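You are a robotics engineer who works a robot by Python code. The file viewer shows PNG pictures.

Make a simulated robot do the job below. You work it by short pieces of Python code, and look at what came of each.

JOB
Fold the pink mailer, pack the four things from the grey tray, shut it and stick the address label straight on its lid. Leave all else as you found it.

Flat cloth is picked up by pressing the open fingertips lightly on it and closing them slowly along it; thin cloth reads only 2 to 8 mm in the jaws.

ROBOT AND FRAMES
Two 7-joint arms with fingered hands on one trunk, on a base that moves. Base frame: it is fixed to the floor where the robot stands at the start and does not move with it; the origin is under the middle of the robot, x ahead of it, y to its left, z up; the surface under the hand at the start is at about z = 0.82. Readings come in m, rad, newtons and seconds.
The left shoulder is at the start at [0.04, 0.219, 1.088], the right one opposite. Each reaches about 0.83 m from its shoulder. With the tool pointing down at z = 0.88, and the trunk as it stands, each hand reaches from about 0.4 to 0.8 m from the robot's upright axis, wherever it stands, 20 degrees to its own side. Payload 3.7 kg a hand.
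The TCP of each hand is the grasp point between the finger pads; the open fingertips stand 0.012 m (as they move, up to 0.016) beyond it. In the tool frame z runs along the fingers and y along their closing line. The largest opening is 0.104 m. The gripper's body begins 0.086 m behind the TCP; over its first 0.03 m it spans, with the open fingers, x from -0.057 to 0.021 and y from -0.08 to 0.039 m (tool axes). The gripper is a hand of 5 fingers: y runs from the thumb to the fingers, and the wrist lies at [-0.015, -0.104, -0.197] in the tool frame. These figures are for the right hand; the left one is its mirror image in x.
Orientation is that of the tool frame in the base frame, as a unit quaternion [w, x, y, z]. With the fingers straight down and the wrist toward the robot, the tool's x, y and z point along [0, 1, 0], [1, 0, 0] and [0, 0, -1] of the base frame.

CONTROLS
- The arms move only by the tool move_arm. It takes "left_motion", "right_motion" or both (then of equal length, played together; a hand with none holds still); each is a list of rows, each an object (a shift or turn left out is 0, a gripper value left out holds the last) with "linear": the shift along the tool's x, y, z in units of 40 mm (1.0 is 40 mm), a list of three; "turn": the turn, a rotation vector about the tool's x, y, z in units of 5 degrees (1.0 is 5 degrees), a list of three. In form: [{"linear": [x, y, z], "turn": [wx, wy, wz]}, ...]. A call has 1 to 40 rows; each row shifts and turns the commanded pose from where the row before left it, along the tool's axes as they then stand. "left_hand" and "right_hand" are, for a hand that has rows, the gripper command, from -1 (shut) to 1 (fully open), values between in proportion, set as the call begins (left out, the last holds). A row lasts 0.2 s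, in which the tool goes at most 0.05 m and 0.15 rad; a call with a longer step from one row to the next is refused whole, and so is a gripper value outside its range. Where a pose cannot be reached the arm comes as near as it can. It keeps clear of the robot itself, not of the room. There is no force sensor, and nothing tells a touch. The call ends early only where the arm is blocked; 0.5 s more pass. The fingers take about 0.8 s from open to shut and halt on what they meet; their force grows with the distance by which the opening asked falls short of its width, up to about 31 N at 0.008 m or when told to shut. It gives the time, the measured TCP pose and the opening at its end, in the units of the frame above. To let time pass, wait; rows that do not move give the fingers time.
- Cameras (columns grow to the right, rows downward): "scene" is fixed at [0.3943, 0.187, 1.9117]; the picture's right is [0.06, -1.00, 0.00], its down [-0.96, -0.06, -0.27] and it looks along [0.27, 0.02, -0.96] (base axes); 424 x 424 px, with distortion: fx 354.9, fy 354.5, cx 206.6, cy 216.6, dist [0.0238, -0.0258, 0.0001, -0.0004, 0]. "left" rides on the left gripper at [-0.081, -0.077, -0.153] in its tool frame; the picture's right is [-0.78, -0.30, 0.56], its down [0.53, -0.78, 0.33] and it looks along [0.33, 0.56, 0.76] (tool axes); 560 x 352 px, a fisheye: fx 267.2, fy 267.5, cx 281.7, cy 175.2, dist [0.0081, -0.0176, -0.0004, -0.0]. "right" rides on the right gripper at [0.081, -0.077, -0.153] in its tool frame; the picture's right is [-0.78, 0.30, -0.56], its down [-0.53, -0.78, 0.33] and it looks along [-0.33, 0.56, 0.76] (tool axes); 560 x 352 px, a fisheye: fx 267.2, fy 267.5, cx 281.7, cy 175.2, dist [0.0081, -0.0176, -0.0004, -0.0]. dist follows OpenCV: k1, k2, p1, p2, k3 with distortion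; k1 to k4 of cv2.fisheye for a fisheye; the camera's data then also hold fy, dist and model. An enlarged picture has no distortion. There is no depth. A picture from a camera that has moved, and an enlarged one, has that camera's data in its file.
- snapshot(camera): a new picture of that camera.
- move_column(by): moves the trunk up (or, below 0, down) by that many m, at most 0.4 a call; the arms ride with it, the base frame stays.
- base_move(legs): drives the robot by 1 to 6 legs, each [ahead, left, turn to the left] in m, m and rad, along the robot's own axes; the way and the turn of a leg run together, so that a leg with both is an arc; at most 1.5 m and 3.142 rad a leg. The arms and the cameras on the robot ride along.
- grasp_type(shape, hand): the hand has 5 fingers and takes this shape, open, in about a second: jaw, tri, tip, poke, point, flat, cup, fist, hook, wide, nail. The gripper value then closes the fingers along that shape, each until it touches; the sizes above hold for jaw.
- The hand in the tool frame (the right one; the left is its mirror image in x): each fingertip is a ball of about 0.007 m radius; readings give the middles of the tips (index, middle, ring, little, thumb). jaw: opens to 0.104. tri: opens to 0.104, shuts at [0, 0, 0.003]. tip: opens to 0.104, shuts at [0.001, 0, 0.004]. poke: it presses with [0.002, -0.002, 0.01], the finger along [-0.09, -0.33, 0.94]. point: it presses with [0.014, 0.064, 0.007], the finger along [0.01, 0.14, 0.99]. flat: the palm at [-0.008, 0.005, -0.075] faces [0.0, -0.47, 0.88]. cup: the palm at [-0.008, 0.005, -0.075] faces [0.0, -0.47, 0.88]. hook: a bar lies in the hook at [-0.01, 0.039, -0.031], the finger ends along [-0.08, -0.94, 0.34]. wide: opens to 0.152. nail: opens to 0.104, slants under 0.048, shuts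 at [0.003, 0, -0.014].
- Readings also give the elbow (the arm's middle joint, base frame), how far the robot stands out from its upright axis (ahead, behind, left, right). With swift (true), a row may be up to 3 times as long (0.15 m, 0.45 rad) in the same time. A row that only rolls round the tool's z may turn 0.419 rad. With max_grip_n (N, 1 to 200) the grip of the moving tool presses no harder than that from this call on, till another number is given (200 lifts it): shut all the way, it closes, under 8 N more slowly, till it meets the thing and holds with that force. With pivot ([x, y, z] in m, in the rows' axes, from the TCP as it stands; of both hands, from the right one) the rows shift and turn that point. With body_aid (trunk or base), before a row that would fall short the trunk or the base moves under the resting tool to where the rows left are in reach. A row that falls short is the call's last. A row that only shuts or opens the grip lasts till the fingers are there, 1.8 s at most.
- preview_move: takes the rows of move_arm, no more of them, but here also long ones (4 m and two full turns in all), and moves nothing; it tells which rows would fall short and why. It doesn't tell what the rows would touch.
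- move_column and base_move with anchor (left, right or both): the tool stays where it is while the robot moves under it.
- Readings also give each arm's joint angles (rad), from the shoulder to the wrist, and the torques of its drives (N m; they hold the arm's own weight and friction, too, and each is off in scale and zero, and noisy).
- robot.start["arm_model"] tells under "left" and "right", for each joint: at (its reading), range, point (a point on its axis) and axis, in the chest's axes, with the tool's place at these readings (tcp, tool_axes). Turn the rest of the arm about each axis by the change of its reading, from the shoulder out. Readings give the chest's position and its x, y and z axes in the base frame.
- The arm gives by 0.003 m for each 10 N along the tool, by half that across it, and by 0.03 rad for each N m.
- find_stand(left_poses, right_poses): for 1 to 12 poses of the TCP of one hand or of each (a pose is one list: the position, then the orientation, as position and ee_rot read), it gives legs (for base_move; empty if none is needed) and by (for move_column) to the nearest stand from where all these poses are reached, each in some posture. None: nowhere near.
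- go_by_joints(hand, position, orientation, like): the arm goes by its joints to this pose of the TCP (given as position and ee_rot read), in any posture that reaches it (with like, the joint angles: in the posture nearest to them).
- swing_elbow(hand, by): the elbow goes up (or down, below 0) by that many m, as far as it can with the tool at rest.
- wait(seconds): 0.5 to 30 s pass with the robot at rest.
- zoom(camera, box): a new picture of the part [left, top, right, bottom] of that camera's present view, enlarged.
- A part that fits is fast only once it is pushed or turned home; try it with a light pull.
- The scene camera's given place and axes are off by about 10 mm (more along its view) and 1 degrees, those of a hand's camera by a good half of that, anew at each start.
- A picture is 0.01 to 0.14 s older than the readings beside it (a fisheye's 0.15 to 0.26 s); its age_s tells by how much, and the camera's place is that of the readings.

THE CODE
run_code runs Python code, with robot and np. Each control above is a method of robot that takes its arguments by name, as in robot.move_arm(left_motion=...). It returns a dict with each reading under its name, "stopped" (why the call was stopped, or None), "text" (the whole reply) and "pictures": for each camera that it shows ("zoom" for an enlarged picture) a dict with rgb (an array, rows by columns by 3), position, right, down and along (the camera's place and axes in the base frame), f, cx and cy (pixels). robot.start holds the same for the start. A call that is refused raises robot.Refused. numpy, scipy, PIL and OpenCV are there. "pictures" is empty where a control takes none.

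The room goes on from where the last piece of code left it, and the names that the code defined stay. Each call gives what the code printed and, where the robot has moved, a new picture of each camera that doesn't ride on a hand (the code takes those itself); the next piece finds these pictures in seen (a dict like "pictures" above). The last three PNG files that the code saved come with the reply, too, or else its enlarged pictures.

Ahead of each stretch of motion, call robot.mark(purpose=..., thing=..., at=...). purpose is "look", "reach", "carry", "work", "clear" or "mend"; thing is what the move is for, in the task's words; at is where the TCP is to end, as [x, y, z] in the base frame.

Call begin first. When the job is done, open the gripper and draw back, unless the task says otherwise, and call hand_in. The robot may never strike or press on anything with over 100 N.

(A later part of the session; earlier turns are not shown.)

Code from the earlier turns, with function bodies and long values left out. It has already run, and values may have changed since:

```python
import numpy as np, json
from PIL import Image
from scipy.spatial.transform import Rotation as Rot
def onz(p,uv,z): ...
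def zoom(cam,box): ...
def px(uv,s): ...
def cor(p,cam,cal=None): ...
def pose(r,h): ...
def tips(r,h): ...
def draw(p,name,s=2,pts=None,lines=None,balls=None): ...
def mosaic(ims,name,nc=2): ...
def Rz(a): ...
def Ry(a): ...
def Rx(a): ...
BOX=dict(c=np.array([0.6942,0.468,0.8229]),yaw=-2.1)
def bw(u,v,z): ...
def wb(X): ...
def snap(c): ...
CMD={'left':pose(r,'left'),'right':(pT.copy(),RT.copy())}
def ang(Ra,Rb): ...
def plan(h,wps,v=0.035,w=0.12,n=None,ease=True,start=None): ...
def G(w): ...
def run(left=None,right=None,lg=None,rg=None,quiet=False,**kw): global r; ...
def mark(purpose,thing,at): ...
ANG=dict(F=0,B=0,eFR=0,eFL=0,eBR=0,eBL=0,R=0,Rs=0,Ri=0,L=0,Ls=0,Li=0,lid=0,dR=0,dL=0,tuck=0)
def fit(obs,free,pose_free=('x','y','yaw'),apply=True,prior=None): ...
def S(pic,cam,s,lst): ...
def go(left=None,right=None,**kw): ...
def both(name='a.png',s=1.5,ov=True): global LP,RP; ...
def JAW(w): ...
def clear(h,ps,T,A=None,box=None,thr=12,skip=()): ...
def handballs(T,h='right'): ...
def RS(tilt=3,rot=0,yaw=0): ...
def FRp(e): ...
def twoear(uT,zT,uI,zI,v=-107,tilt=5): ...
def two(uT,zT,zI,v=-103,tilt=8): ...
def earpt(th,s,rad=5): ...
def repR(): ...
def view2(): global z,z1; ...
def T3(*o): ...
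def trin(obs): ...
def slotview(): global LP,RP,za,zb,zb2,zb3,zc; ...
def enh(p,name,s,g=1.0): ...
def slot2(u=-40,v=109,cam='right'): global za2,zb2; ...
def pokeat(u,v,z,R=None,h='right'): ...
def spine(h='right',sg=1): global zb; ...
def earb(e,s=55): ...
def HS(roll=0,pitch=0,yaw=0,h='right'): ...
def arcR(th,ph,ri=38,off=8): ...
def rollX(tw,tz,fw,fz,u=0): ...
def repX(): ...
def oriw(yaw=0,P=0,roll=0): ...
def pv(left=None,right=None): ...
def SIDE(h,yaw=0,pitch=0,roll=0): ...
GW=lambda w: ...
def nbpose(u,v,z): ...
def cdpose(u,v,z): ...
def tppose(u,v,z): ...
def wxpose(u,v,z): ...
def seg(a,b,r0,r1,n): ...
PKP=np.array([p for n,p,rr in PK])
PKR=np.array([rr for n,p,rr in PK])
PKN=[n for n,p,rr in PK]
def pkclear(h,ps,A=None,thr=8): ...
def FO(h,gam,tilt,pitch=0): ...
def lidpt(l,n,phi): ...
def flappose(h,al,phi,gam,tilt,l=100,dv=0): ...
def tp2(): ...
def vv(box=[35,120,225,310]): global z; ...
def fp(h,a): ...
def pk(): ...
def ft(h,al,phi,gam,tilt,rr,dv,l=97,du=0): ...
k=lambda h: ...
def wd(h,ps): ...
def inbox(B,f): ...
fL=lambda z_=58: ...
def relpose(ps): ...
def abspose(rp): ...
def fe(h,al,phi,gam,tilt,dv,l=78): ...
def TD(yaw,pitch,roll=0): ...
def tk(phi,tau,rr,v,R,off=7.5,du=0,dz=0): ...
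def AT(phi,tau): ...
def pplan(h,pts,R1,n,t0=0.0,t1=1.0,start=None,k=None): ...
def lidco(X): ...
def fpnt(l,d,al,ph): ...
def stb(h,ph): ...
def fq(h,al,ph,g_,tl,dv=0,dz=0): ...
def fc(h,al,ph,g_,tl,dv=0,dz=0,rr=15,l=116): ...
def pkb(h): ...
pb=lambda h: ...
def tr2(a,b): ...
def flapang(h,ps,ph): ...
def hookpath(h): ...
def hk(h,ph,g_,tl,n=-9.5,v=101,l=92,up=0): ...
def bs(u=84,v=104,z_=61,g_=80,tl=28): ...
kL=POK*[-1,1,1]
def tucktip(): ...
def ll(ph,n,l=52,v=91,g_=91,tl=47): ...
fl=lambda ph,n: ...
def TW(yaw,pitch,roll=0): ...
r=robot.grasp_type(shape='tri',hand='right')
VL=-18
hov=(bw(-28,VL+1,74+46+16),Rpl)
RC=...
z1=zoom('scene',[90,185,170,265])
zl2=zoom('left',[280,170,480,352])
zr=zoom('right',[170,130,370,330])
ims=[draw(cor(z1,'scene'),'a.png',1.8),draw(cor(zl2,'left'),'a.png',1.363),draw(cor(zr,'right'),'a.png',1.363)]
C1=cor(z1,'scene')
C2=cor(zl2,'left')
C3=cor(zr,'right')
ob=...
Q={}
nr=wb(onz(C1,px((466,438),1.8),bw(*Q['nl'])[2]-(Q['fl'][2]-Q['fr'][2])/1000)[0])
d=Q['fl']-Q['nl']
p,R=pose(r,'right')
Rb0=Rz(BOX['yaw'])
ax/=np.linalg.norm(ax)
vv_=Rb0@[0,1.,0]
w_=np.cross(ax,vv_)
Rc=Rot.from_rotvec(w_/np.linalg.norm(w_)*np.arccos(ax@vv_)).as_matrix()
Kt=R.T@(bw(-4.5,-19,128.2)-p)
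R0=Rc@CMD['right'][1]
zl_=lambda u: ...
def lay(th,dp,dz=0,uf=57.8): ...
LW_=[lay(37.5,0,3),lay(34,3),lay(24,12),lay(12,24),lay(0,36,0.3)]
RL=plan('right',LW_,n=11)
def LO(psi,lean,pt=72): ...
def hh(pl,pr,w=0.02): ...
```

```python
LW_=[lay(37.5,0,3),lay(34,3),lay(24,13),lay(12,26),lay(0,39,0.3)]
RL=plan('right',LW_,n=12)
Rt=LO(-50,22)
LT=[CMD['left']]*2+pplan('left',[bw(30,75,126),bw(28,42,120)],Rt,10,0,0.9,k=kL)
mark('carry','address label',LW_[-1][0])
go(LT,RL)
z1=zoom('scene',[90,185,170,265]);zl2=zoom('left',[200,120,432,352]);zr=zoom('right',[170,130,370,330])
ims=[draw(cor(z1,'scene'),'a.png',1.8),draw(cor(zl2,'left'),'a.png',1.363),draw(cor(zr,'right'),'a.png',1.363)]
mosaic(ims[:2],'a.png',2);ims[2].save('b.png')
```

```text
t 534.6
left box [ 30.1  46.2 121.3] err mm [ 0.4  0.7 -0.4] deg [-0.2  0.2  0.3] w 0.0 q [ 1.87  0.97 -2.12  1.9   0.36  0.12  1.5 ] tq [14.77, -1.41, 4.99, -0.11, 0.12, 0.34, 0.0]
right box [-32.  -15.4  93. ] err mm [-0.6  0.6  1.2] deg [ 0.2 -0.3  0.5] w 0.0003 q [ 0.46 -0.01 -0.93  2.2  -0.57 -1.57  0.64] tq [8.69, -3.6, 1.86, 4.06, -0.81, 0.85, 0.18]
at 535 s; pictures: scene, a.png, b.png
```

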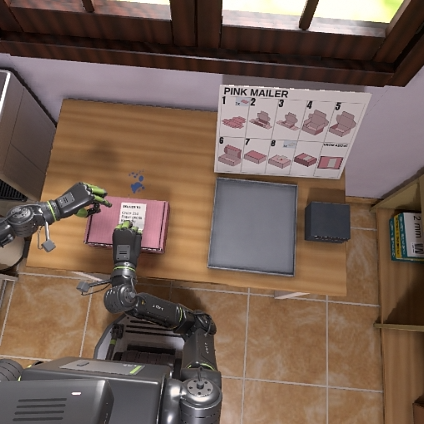

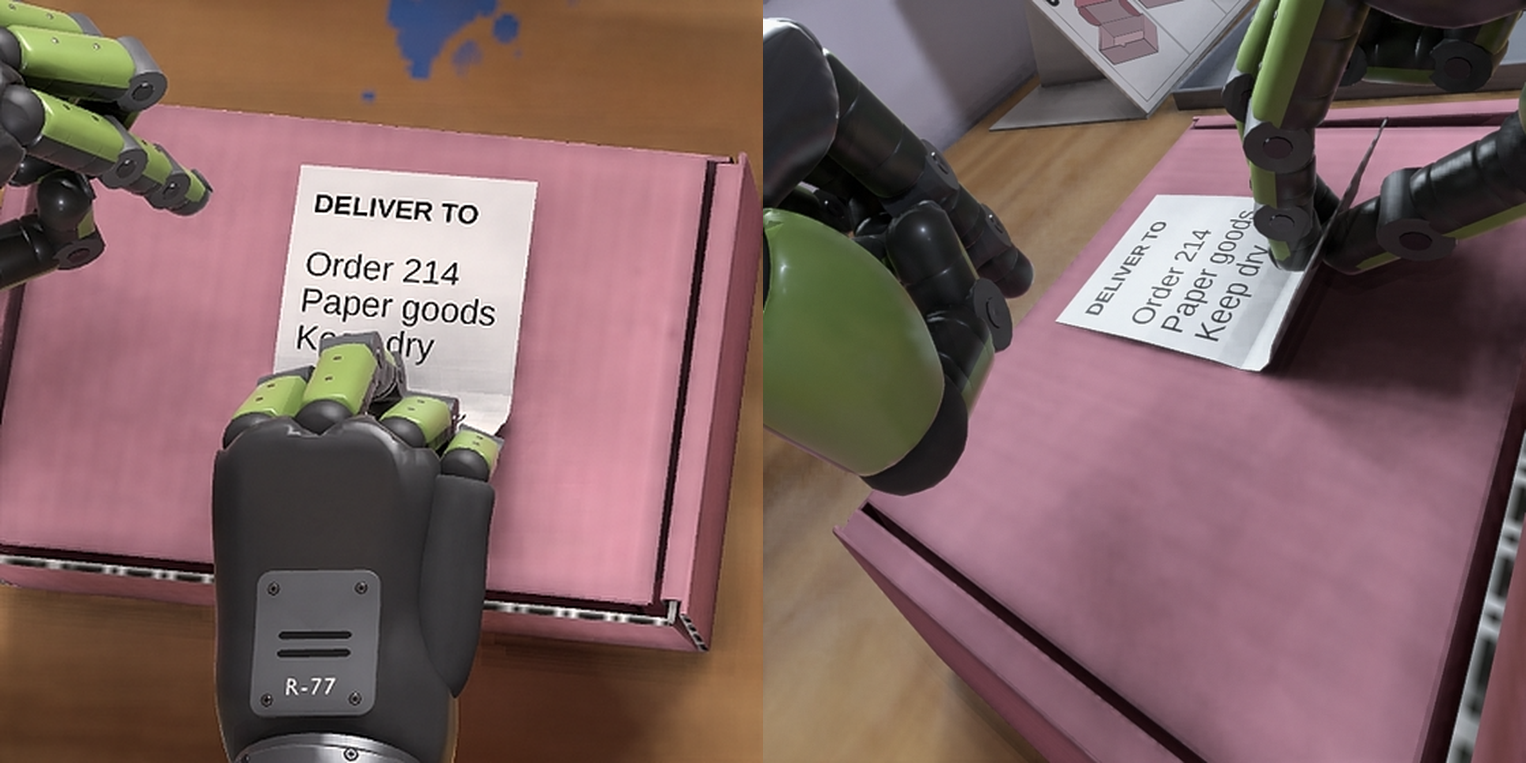

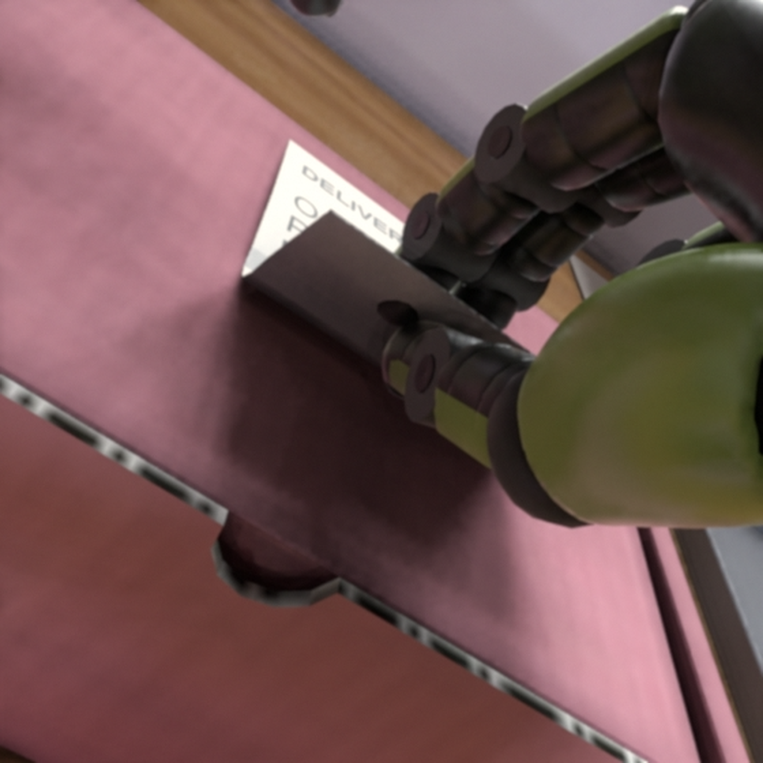

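```python
C1=cor(z1,'scene');C2=cor(zl2,'left');C3=cor(zr,'right')
for k_,o_ in {'fl':[(C1,px((301,165),1.8)),(C2,px((1056-763,321),1.363)),(C3,px((290,140),1.363))],'fr':[(C1,px((537,182),1.8)),(C2,px((1157-763,195),1.363))],'kl':[(C2,px((1262-763,371),1.363)),(C3,px((243,277),1.363))]}.items(): print(k_,trin(o_))
g_=lambda a,zz:wb(onz(C1,px(a,1.8),bw(0,0,zz)[2])[0])
fl_,fr_,ml_,mr_=g_((301,165),73),g_((537,182),73),g_((276,365),71),g_((512,402),71)
b0,b1,b2=g_((200,110),73.5),g_((706,160),73.5),g_((648,604),69)
an=lambda d:round(float(np.degrees(np.arctan2(d[1],d[0]))),2)
print(np.round([fl_,fr_,ml_,mr_],1),'label far edge',an(fl_-fr_)-90,'sides',an(fl_-ml_),an(fr_-mr_),'box rear edge',an(b0-b1)-90,'lid right edge',an(b1-b2))
```

```text
fl (array([56. , 23. , 73.5]), [1.3, 1.4, 0.9])
fr (array([ 58. , -52.5,  72.7]), [1.0, 1.0])
kl (array([-21.3,  21.3,  72.3]), [0.9, 0.9])
[[ 57.1  24.2  73. ]
 [ 58.8 -52.   73. ]
 [ -8.7  22.1  71. ]
 [-13.4 -53.8  71. ]] label far edge 1.2600000000000051 sides 1.77 1.48 box rear edge -0.3299999999999983 lid right edge -0.14
at 535 s; pictures: none, as the robot has not moved
```

```python
pc,Rc_=CMD['right'];cen=bw(5,-15,72);Rz_=Rz(-1.6)
RL=plan('right',[(cen+Rz_@(pc-cen)+[0,0,-0.001],Rz_@Rc_)],n=3)
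tack=pokeat(23,-15,75,Rt,'left')
LT=pplan('left',[bw(25,0,108),bw(23,-15,88),bw(23,-15,75)],Rt,8,0,1,k=kL)
print([hh(p,RL[-1],0.0) for p in LT[3:]])
mark('work','press the address label onto the lid',tack[0])
go(LT,RL)
pk()
z1=zoom('scene',[90,185,170,265]);zl2=zoom('left',[200,120,432,352])
ims=[draw(cor(z1,'scene'),'a.png',1.8),draw(cor(zl2,'left'),'a.png',1.363)]
mosaic(ims,'a.png',2)
```

```text
[(31, 'th', 'idx'), (23, 'th', 'idx'), (19, 'th', 'idx'), (20, 'th', 'idx'), (20, 'th', 'idx')]
t 536.7
left box [ 24.9 -11.2  79.4] err mm [0.2 0.3 2.7] deg [-0.3 -0.1  0.2] w 0.0 q [ 1.55  0.87 -1.85  1.9   0.31 -0.06  1.42] tq [12.07, -0.17, 3.78, -0.07, -0.13, 0.17, -0.23]
right box [-31.8 -14.8  92.8] err mm [-0.4  0.2  2. ] deg [-0.1 -0.1  0.4] w 0.0003 q [ 0.46 -0.03 -0.94  2.18 -0.61 -1.59  0.65] tq [9.42, -4.78, 1.44, 3.94, -0.65, 0.9, 0.21]
left cmd [ 23. -15.  75.] meas [ 23.2 -14.7  77.8] tip [ 24.2 -14.1  77.8]
right cmd [-29.9 -12.   88.3] meas [-30.3 -11.8  90.3] tip [-26.7  -6.1  93.1]
at 537 s; pictures: scene, a.png
```

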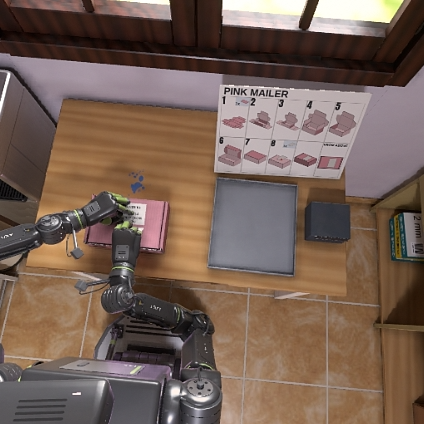

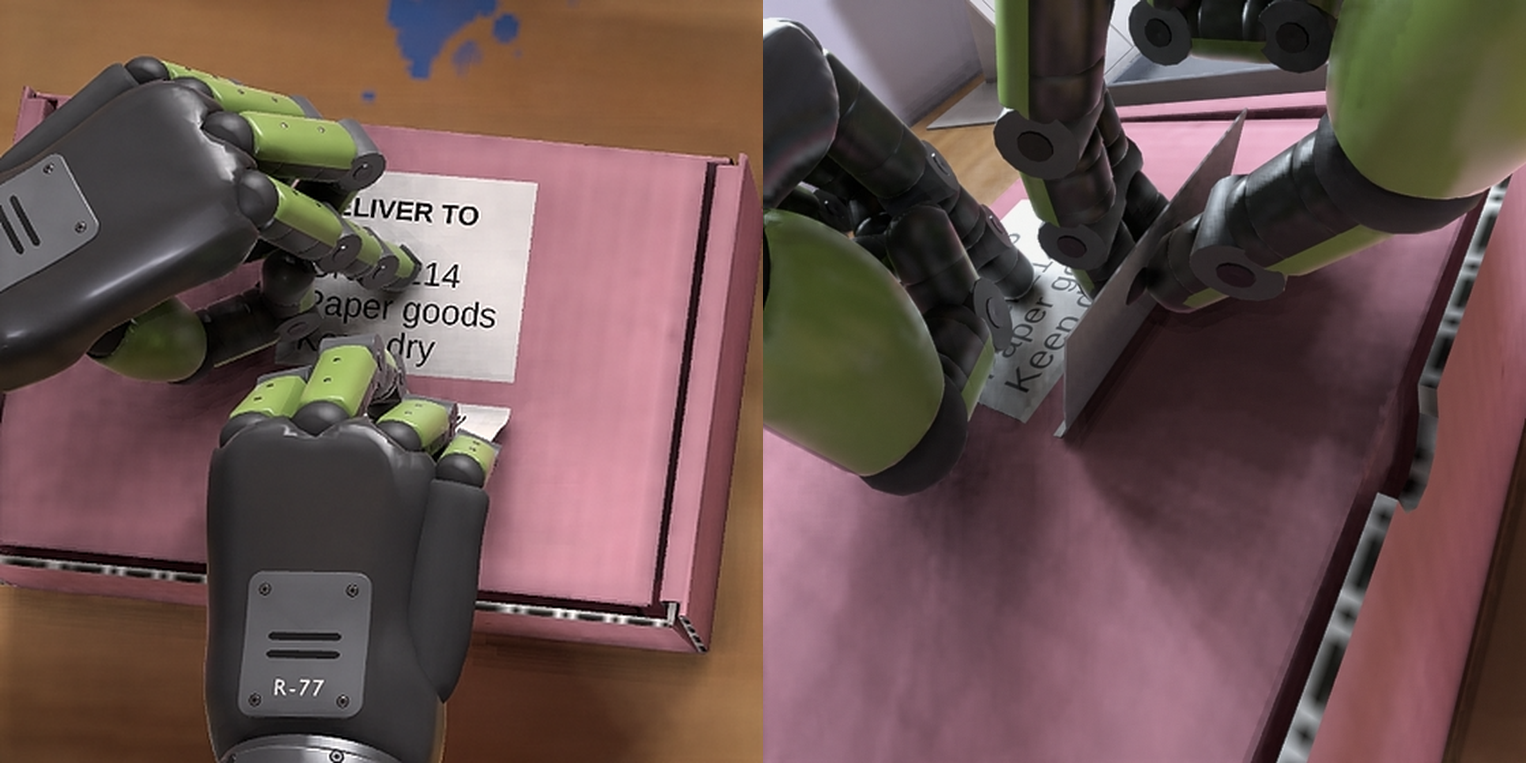

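```python
pc,Rc_=CMD['right']
o1=pc+Rc_@np.array([0,0.002,-0.030])
endR=(bw(-30,-150,195),Rc_)
RR=[(pc+Rc_@np.array([0,0.002,0]),Rc_)]+pplan('right',[o1,bw(-62,-45,155),endR[0]],Rc_,11,start=(pc+Rc_@np.array([0,0.002,0]),Rc_))
print([hh(CMD['left'],p,0.014)[0] for p in RR],[wd('right',p) for p in RR][-4:])
mark('clear','address label',endR[0])
go(None,RR,rg=G(0.014),max_grip_n=200)
z1=zoom('scene',[90,185,170,265]);zl2=zoom('left',[200,120,432,352])
ims=[draw(cor(z1,'scene'),'a.png',1.8),draw(cor(zl2,'left'),'a.png',1.363)]
mosaic(ims,'a.png',2)
```

```text
[16, 22, 34, 43, 58, 70, 82, 95, 109, 125, 140, 148] [0.238, 0.234, 0.233, 0.234]
t 540.3
left box [ 25.7 -12.2  80. ] err mm [ 1.  -0.7  3.3] deg [-0.3 -0.1  0.2] w 0.0 q [ 1.55  0.87 -1.84  1.9   0.31 -0.06  1.42] tq [11.9, 0.25, 2.51, 0.61, -0.06, 0.18, -0.18]
right box [ -32.2 -149.6  197.2] err mm [-2.2  0.4  2.2] deg [-0.1 -0.   0.4] w 0.0116 q [ 0.71  0.2  -0.55  2.49 -0.1  -1.88  0.48] tq [11.02, -0.39, 2.24, 1.17, -0.59, 0.98, 0.17]
at 541 s; pictures: scene, a.png
```

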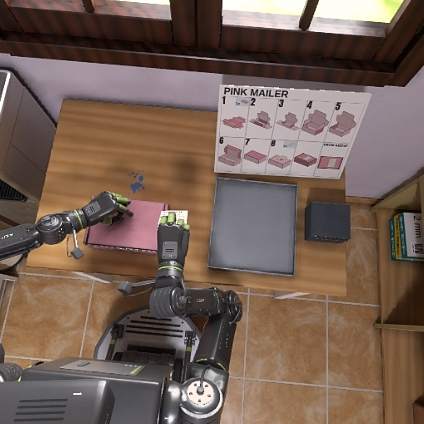

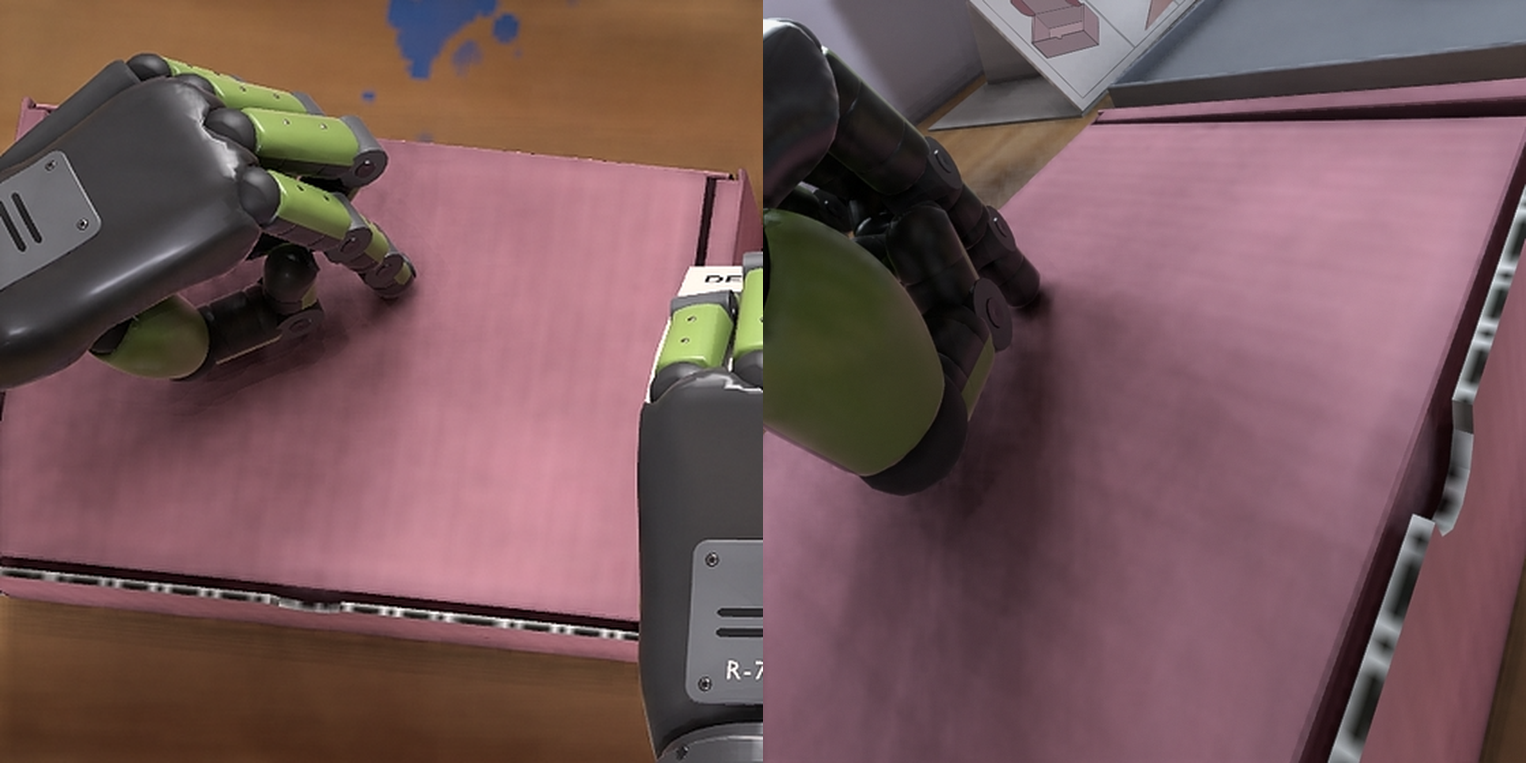

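```python
print(np.round([wb(x) for x in np.array(tips(r,'right'))],1).tolist())
p,R=pose(r,'right');print(np.round((np.array(tips(r,'right'))-p)@R*1000,1).tolist())
z1=zoom('scene',[140,195,205,260]);zr=zoom('right',[170,130,370,330]);LP=snap('left');RP=snap('right')
ims=[draw(cor(z1,'scene'),'a.png',1.8),draw(cor(zr,'right'),'a.png',1.363,balls=np.array(tips(r,'right'))[[0,1,4]])]
mosaic(ims,'a.png',2);both('b.png',1.5,False)
```

```text
[[-19.0, -139.8, 201.1], [-17.5, -156.8, 202.3], [-69.3, -175.5, 239.4], [-73.2, -187.6, 243.5], [-42.4, -152.2, 185.2]]
[[8.7, 13.7, 4.7], [-8.4, 14.3, 4.4], [-24.7, -7.2, -56.3], [-36.6, -8.9, -62.1], [-1.4, -15.5, 3.7]]
at 541 s; pictures: a.png, b.png
```

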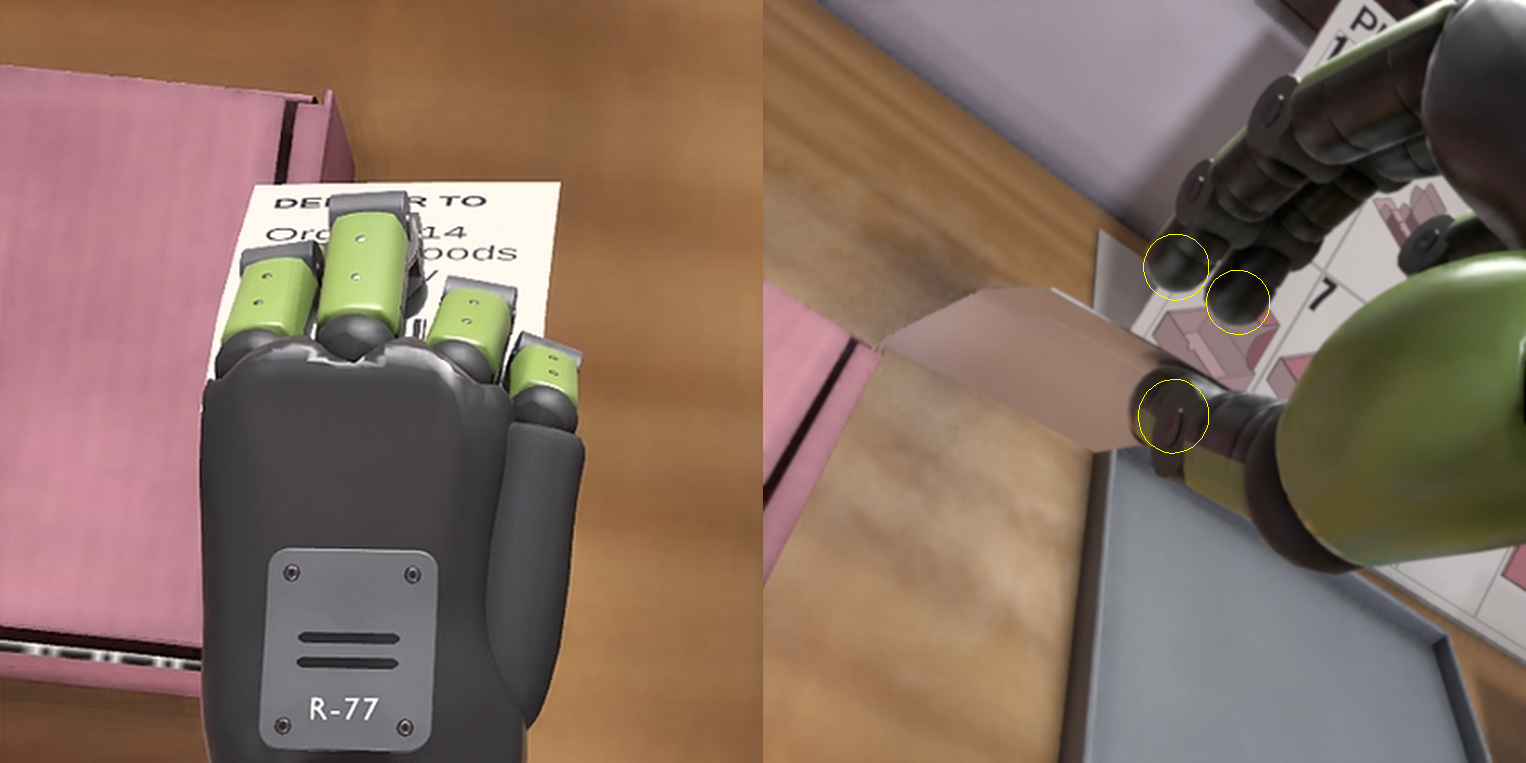

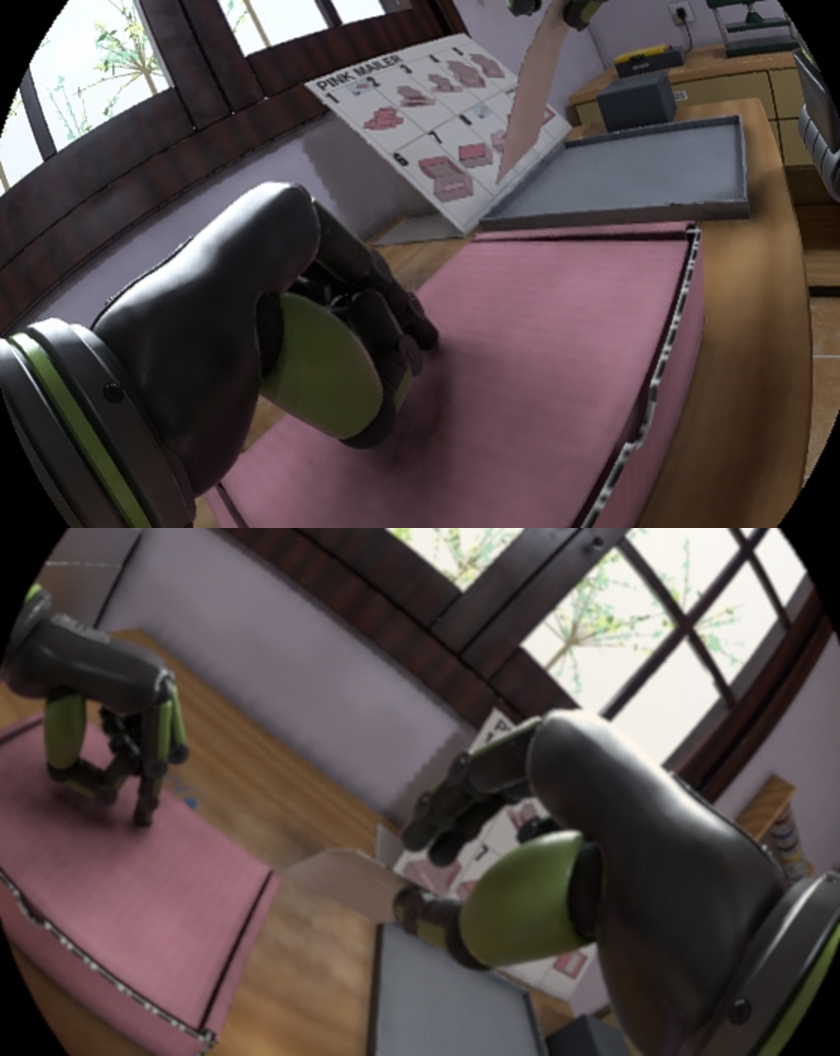

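```python
zr=zoom('right',[235,225,305,295]);zl2=zoom('left',[310,0,440,130])
ims=[draw(cor(zr,'right'),'a.png',1.36),draw(cor(zl2,'left'),'a.png',1.36)]
mosaic(ims,'a.png',2)
A=np.asarray(Image.open('a.png')).astype(float);A=255*(A/255)**0.6;Image.fromarray(A.astype(np.uint8)).save('a.png')
print(r['text'][:1500])
```

```text
time_s: 540.3
left_position: [0.6813, 0.4182, 0.9033]
left_ee_rot: [0.324, 0.888, 0.327, -0.017]
left_grip_width: 0.0
left_shape: poke
left_fingertips: [[-0.0031, -0.003, 0.0012], [0.0083, -0.0031, -0.047], [0.0256, -0.0074, -0.0558], [0.0377, -0.0084, -0.0609], [-0.0058, -0.0026, -0.0405]]
left_joint angles: [1.546, 0.873, -1.841, 1.902, 0.311, -0.065, 1.421]
left_joint torques: [11.9, 0.25, 2.51, 0.61, -0.06, 0.18, -0.18]
left_elbow: [0.4443, 0.8397, 1.0783]
right_position: [0.6184, 0.283, 1.0205]
right_ee_rot: [0.227, 0.656, 0.688, 0.21]
right_grip_width: 0.0116
right_shape: tri
right_fingertips: [[0.0087, 0.0137, 0.0047], [-0.0084, 0.0143, 0.0044], [-0.0247, -0.0072, -0.0563], [-0.0366, -0.0089, -0.0621], [-0.0014, -0.0155, 0.0037]]
right_joint angles: [0.714, 0.197, -0.55, 2.494, -0.096, -1.885, 0.478]
right_joint torques: [11.02, -0.39, 2.24, 1.17, -0.59, 0.98, 0.17]
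right_elbow: [0.4181, 0.1227, 0.865]
right joints allow a turn about the tool's z of: [0.698, -4.712]
trunk travel left (down, up): [-0.325, 0.146]
robot x, y, heading: [0.1713, 0.3997, -0.037]
stands out: [0.558, 0.387, 0.522, 0.343]
chest position: [0.1695, 0.4028, 1.087]
chest axes: [[0.9994, -0.036, -0.0013], [0.036, 0.9994, -0.0004], [0.0013, 0.0004, 1.0]]
at 541 s; pictures: a.png
```

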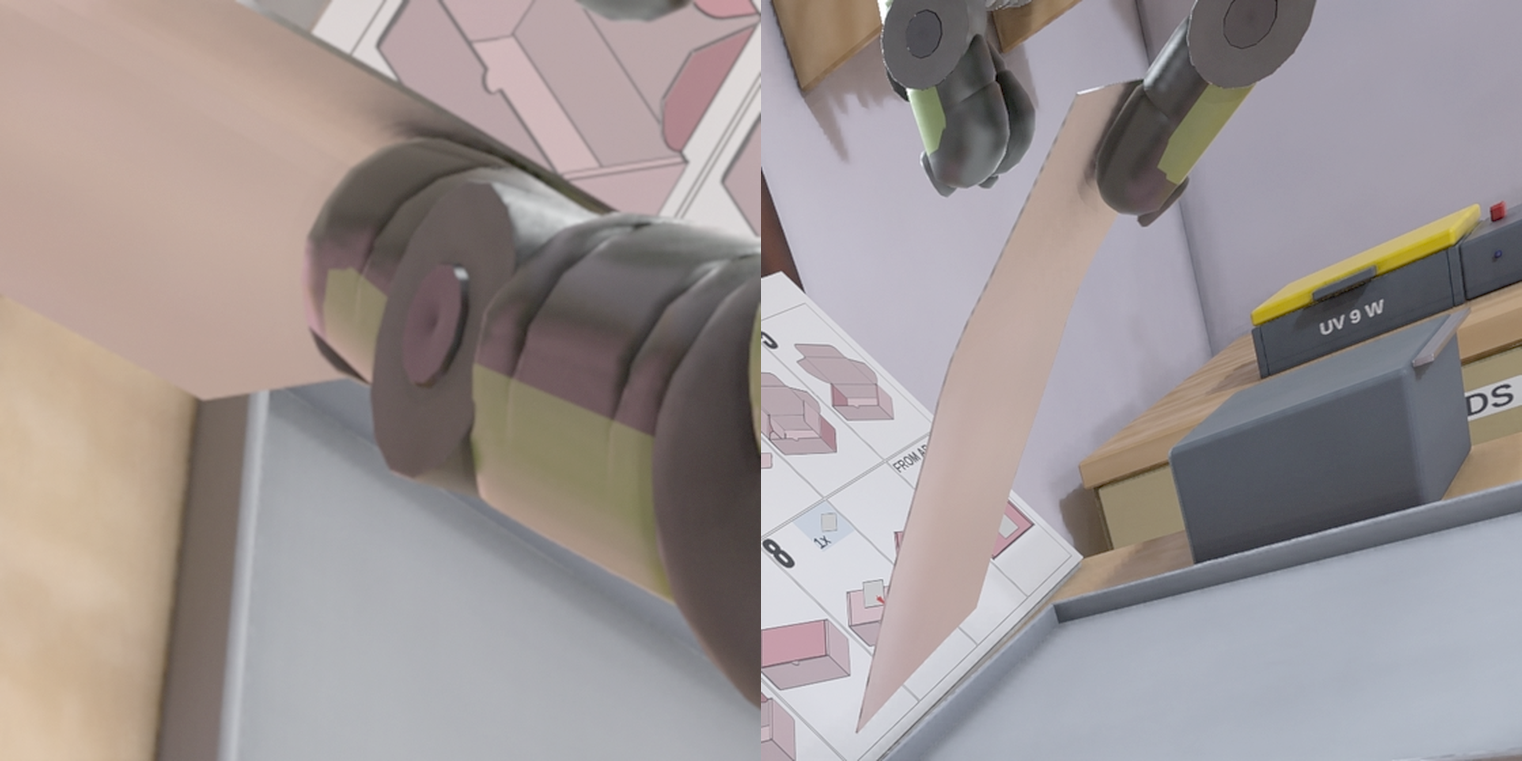

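```python
zr2=zoom('right',[170,130,370,330]);z1=zoom('scene',[140,195,205,260])
C1=cor(z1,'scene');C2=cor(zl2,'left');C3=cor(zr2,'right')
ob={'fl':[(C1,px((255,185),1.8)),(C2,px((858-761,733),1.36)),(C3,px((879-763,347),1.363))],
    'fr':[(C1,px((560,182),1.8)),(C2,px((977-761,608),1.36)),(C3,px((1094-763,452),1.363))],
    'nl':[(C2,px((1076-761,92),1.36)),(C3,px((1052-763,288),1.363))],
    'kl':[(C2,px((958-761,350),1.36)),(C3,px((985-763,289),1.363))]}
Q={}
for k_,o_ in ob.items():
    X,e=trin(o_);Q[k_]=X;print(k_,X,e)
a_=(Q['fl']-Q['fr']);print(np.linalg.norm(a_),'yaw',np.degrees(np.arctan2(-a_[0],a_[1])),'roll',np.degrees(np.arcsin(a_[2]/np.linalg.norm(a_))))
a_/=np.linalg.norm(a_);t_=Q['kl']-Q['nl'];print('tab',np.linalg.norm(t_),t_,'body',np.linalg.norm(Q['fl']-Q['kl']),Q['fl']-Q['kl'])
t_-=a_*(t_@a_);t_/=np.linalg.norm(t_);n_=np.cross(t_,a_)
th=wb(np.array(tips(r,'right'))[4])-Q['nl'];print('thumb in tab frame',round(th@t_,1),round(th@a_,1),round(th@n_,1))
```

```text
fl [  29.  -109.2  107.5] [4.4, 2.6, 2.0]
fr [  36.5 -184.8  109.3] [4.2, 2.9, 1.4]
nl [ -46.6 -114.9  195. ] [0.8, 0.8]
kl [ -20.5 -111.7  171. ] [0.6, 0.6]
75.99243383390218 yaw 5.665566993909531 roll -1.3572673509112958
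tab 35.60126402250347 [ 26.1   3.2 -24. ] body 80.5527777298834 [ 49.5   2.5 -63.5]
thumb in tab frame 7.6 -37.3 -7.6
at 541 s; pictures: 1325_zoom.png, 1326_zoom.png
```

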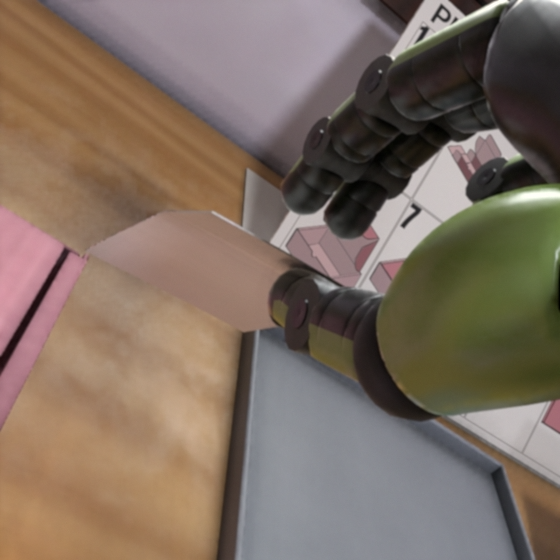

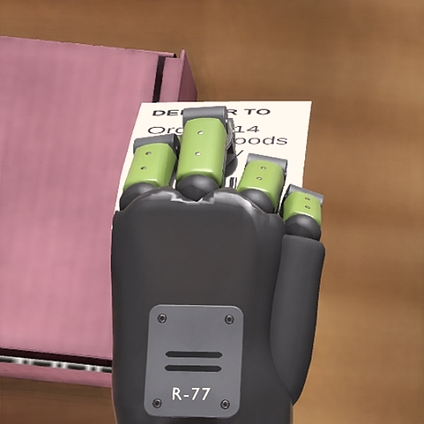

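```python
z1=zoom('scene',[80,187,170,277]);draw(cor(z1,'scene'),'a.png',2.4)
zl3=zoom('left',[280,120,512,352]);draw(cor(zl3,'left'),'b.png',1.5)
```

```text
at 541 s; pictures: a.png, b.png
```

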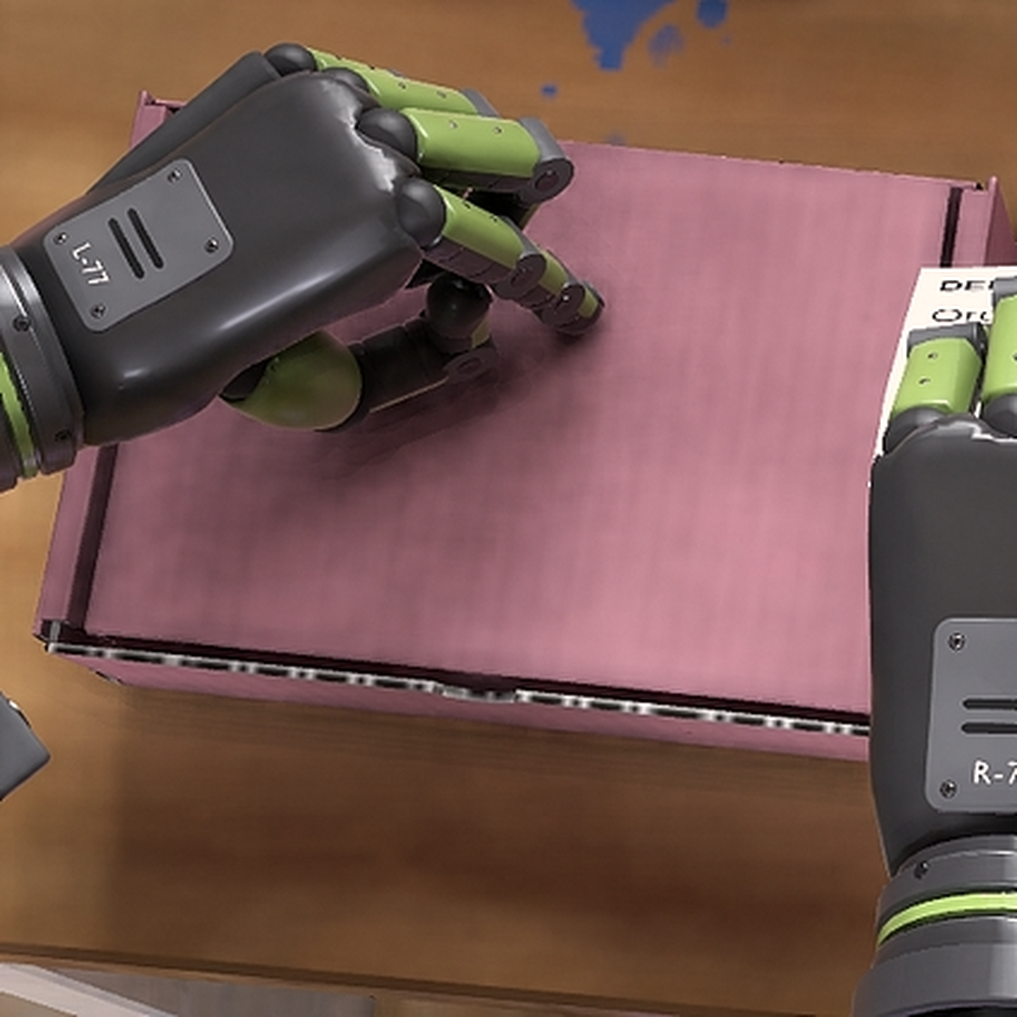

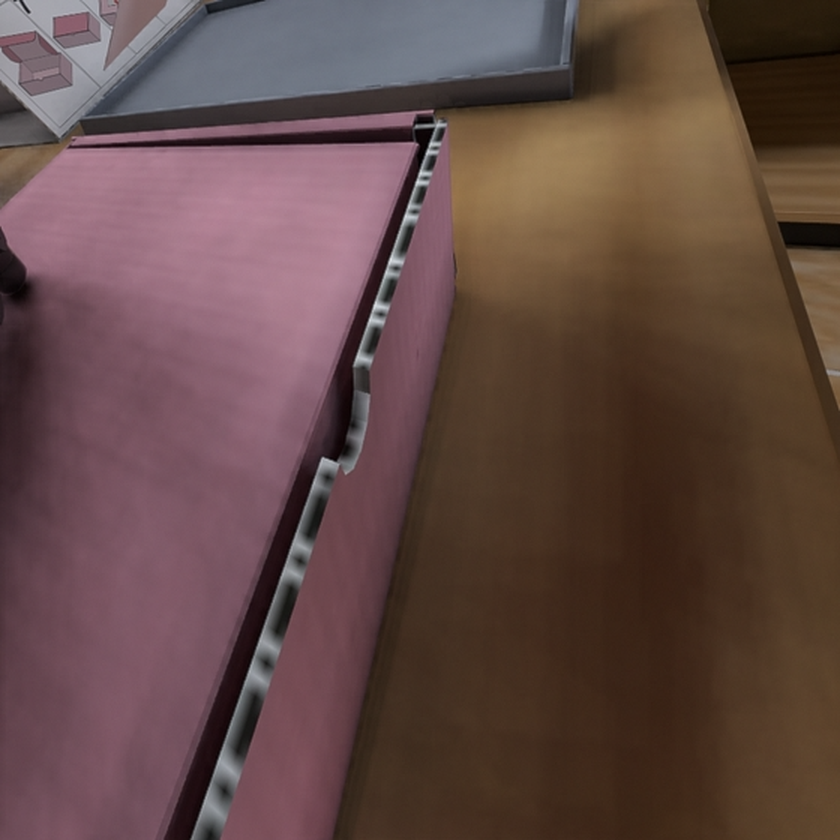

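```python
Qw={k_:bw(*X) for k_,X in Q.items()}
obs=S(z1,'scene',2.4,[((155,101),'B',2),((87,631),'lid',2),((50,647),'F',2),((977,185),'B',1),((950,186),'lid',0),((860,730),'F',(1,2))])+S(zl3,'left',1.5,[((72,148),'lid',0),((416,143),'lid',1),((441,121),'F',1)])
fit(obs,['lid','F','B'])
Rb0=Rz(BOX['yaw']);p,R=pose(r,'right')
def align(Qw):
    global R0,Kt
    p,R=pose(r,'right')
    ax=Qw['fl']-Qw['fr'];ax/=np.linalg.norm(ax);ln=Qw['fl']-Qw['nl'];ln/=np.linalg.norm(ln)
    e=ax@ln;ax2=ax-0.6*e*ln;ax2/=np.linalg.norm(ax2)
    vv_=Rb0@[0,1.,0];w_=np.cross(ax2,vv_);Rc=Rot.from_rotvec(w_/np.linalg.norm(w_)*np.arccos(ax2@vv_)).as_matrix()
    t_=Qw['kl']-Qw['nl'];t_-=ax2*(t_@ax2);t_/=np.linalg.norm(t_)
    K=Qw['nl']+0.0379*t_-0.0378*ax2
    Kt=R.T@(K-p);R0=Rc@CMD['right'][1]
    print('skew',round(np.degrees(e),1),'correction',np.round(np.degrees(Rb0.T@Rot.from_matrix(Rc).as_rotvec()),1),'K',np.round(wb(K),1),'body len',round(np.linalg.norm(Qw['fl']-(Qw['nl']+0.0379*t_))*1000,1))
align(Qw)
VL=-16
hov=lay(50,-4,14)
print(np.round(wb(hov[0]),1))
RR=[CMD['right']]*2+pplan('right',[bw(-18,-90,190),hov[0]],hov[1],10,0,0.85)
Rt=LO(-72,13)
sb=bw(22,58,125)
LT=pplan('left',[bw(27,-12,100),bw(25,20,120),sb],Rt,9,0.2,1,k=kL)
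print([hh(a,b,0.014)[0] for a,b in zip(LT+[LT[-1]]*3,RR)],[wd('right',q) for q in RR])
fin=lay(0,0,0.3);tack=pokeat(4,VL,69,Rt,'left')
print(np.round(wb(fin[0]),1),clear('right',fin,JAW(0.014),thr=16),hh(pokeat(4,VL,77,Rt,'left'),fin,0.014))
print(pv(LT+[LT[-1]]*11+plan('left',[pokeat(4,VL,100,Rt,'left'),tack],start=LT[-1],n=7),RR+plan('right',[lay(50,-4,0),lay(25,-2),fin],start=hov,n=8)))
```

```text
{'lid': 79.6, 'F': 78.1, 'B': 101.9} {'c': array([0.663 , 0.4308, 0.8233]), 'yaw': np.float64(-2.8738902529620614)} rms 1.85
skew 0.1 correction [ 1.3  0.  -6.5] K [ -19.8 -150.3  170.3] body len 78.3
[ -9.8 -14.1 168.8]
[147, 146, 138, 129, 124, 118, 113, 106, 94, 79, 65, 59] [0.234, 0.234, 0.239, 0.25, 0.262, 0.274, 0.286, 0.298, 0.311, 0.324, 0.335, 0.341]
[-35.  -14.1  97.5] lid/thT:10 (5, 'idx', 'idx')
every row is in reach
at 541 s; pictures: scene
```

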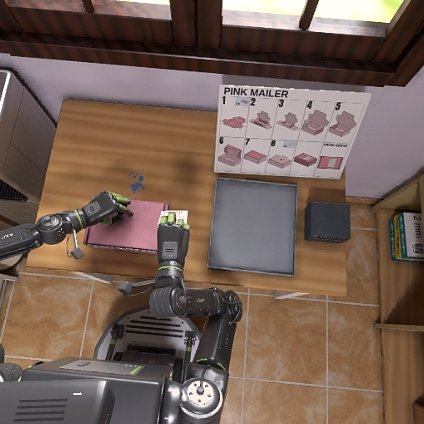

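```python
import inspect
ANG.update(lid=88.8,F=86.5,B=93.0)
res=fit(obs,[])
print(BOX,ANG)
print(Qw)
```

```text
{} {'c': array([0.6518, 0.4314, 0.8233]), 'yaw': np.float64(-2.908781570107248)} rms 2.01
{'c': array([0.6518, 0.4314, 0.8233]), 'yaw': np.float64(-2.908781570107248)} {'F': 86.5, 'B': 93.0, 'eFR': np.float64(88.54266382910397), 'eFL': np.float64(85.73709315625105), 'eBR': np.float64(82.80585015566386), 'eBL': np.float64(85.0944461585692), 'R': 90, 'Rs': 85, 'Ri': 95, 'L': 90, 'Ls': 85, 'Li': 95, 'lid': 88.8, 'dR': np.float64(89.14535949778819), 'dL': np.float64(89.23268506880414), 'tuck': 90}
{'fl': array([0.681 , 0.3211, 0.9308]), 'fr': array([0.6857, 0.2453, 0.9326]), 'nl': array([0.6053, 0.3182, 1.0183]), 'kl': array([0.6315, 0.3204, 0.9943])}
at 541 s; pictures: none, as the robot has not moved
```

```python
Rb0=Rz(BOX['yaw'])
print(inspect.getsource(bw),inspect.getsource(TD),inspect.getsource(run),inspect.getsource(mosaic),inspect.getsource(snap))
align(Qw)
print(VL,kL)
pk()
a=zoom('scene',[60,160,220,320]);b=snap('left');c=snap('right')
draw(a,'a.png',s=1.5);draw(b,'b.png',s=1.8);draw(c,'c.png',s=1.8)
```

```text
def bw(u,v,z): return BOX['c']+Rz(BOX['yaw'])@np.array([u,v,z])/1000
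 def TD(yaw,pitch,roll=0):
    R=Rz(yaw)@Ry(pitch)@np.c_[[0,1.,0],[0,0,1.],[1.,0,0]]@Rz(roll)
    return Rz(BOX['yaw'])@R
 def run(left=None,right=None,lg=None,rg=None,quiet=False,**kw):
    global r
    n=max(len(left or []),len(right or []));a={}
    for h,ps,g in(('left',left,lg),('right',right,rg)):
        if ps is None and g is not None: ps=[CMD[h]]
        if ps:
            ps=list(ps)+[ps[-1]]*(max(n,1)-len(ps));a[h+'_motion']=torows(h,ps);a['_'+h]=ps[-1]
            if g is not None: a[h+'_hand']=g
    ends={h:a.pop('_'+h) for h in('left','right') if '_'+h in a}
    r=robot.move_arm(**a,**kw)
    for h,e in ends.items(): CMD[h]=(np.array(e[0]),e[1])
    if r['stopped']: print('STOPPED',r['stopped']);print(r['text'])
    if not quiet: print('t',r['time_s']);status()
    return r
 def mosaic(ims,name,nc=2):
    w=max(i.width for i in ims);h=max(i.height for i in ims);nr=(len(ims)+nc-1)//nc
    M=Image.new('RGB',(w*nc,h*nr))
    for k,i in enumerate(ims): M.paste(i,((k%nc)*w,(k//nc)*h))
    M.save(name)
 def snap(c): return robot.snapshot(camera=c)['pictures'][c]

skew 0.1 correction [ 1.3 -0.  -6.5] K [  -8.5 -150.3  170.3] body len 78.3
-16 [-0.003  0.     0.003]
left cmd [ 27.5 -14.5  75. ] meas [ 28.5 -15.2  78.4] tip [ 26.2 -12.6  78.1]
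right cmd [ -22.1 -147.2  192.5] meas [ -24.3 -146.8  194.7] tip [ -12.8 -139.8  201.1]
at 541 s; pictures: a.png, b.png, c.png
```

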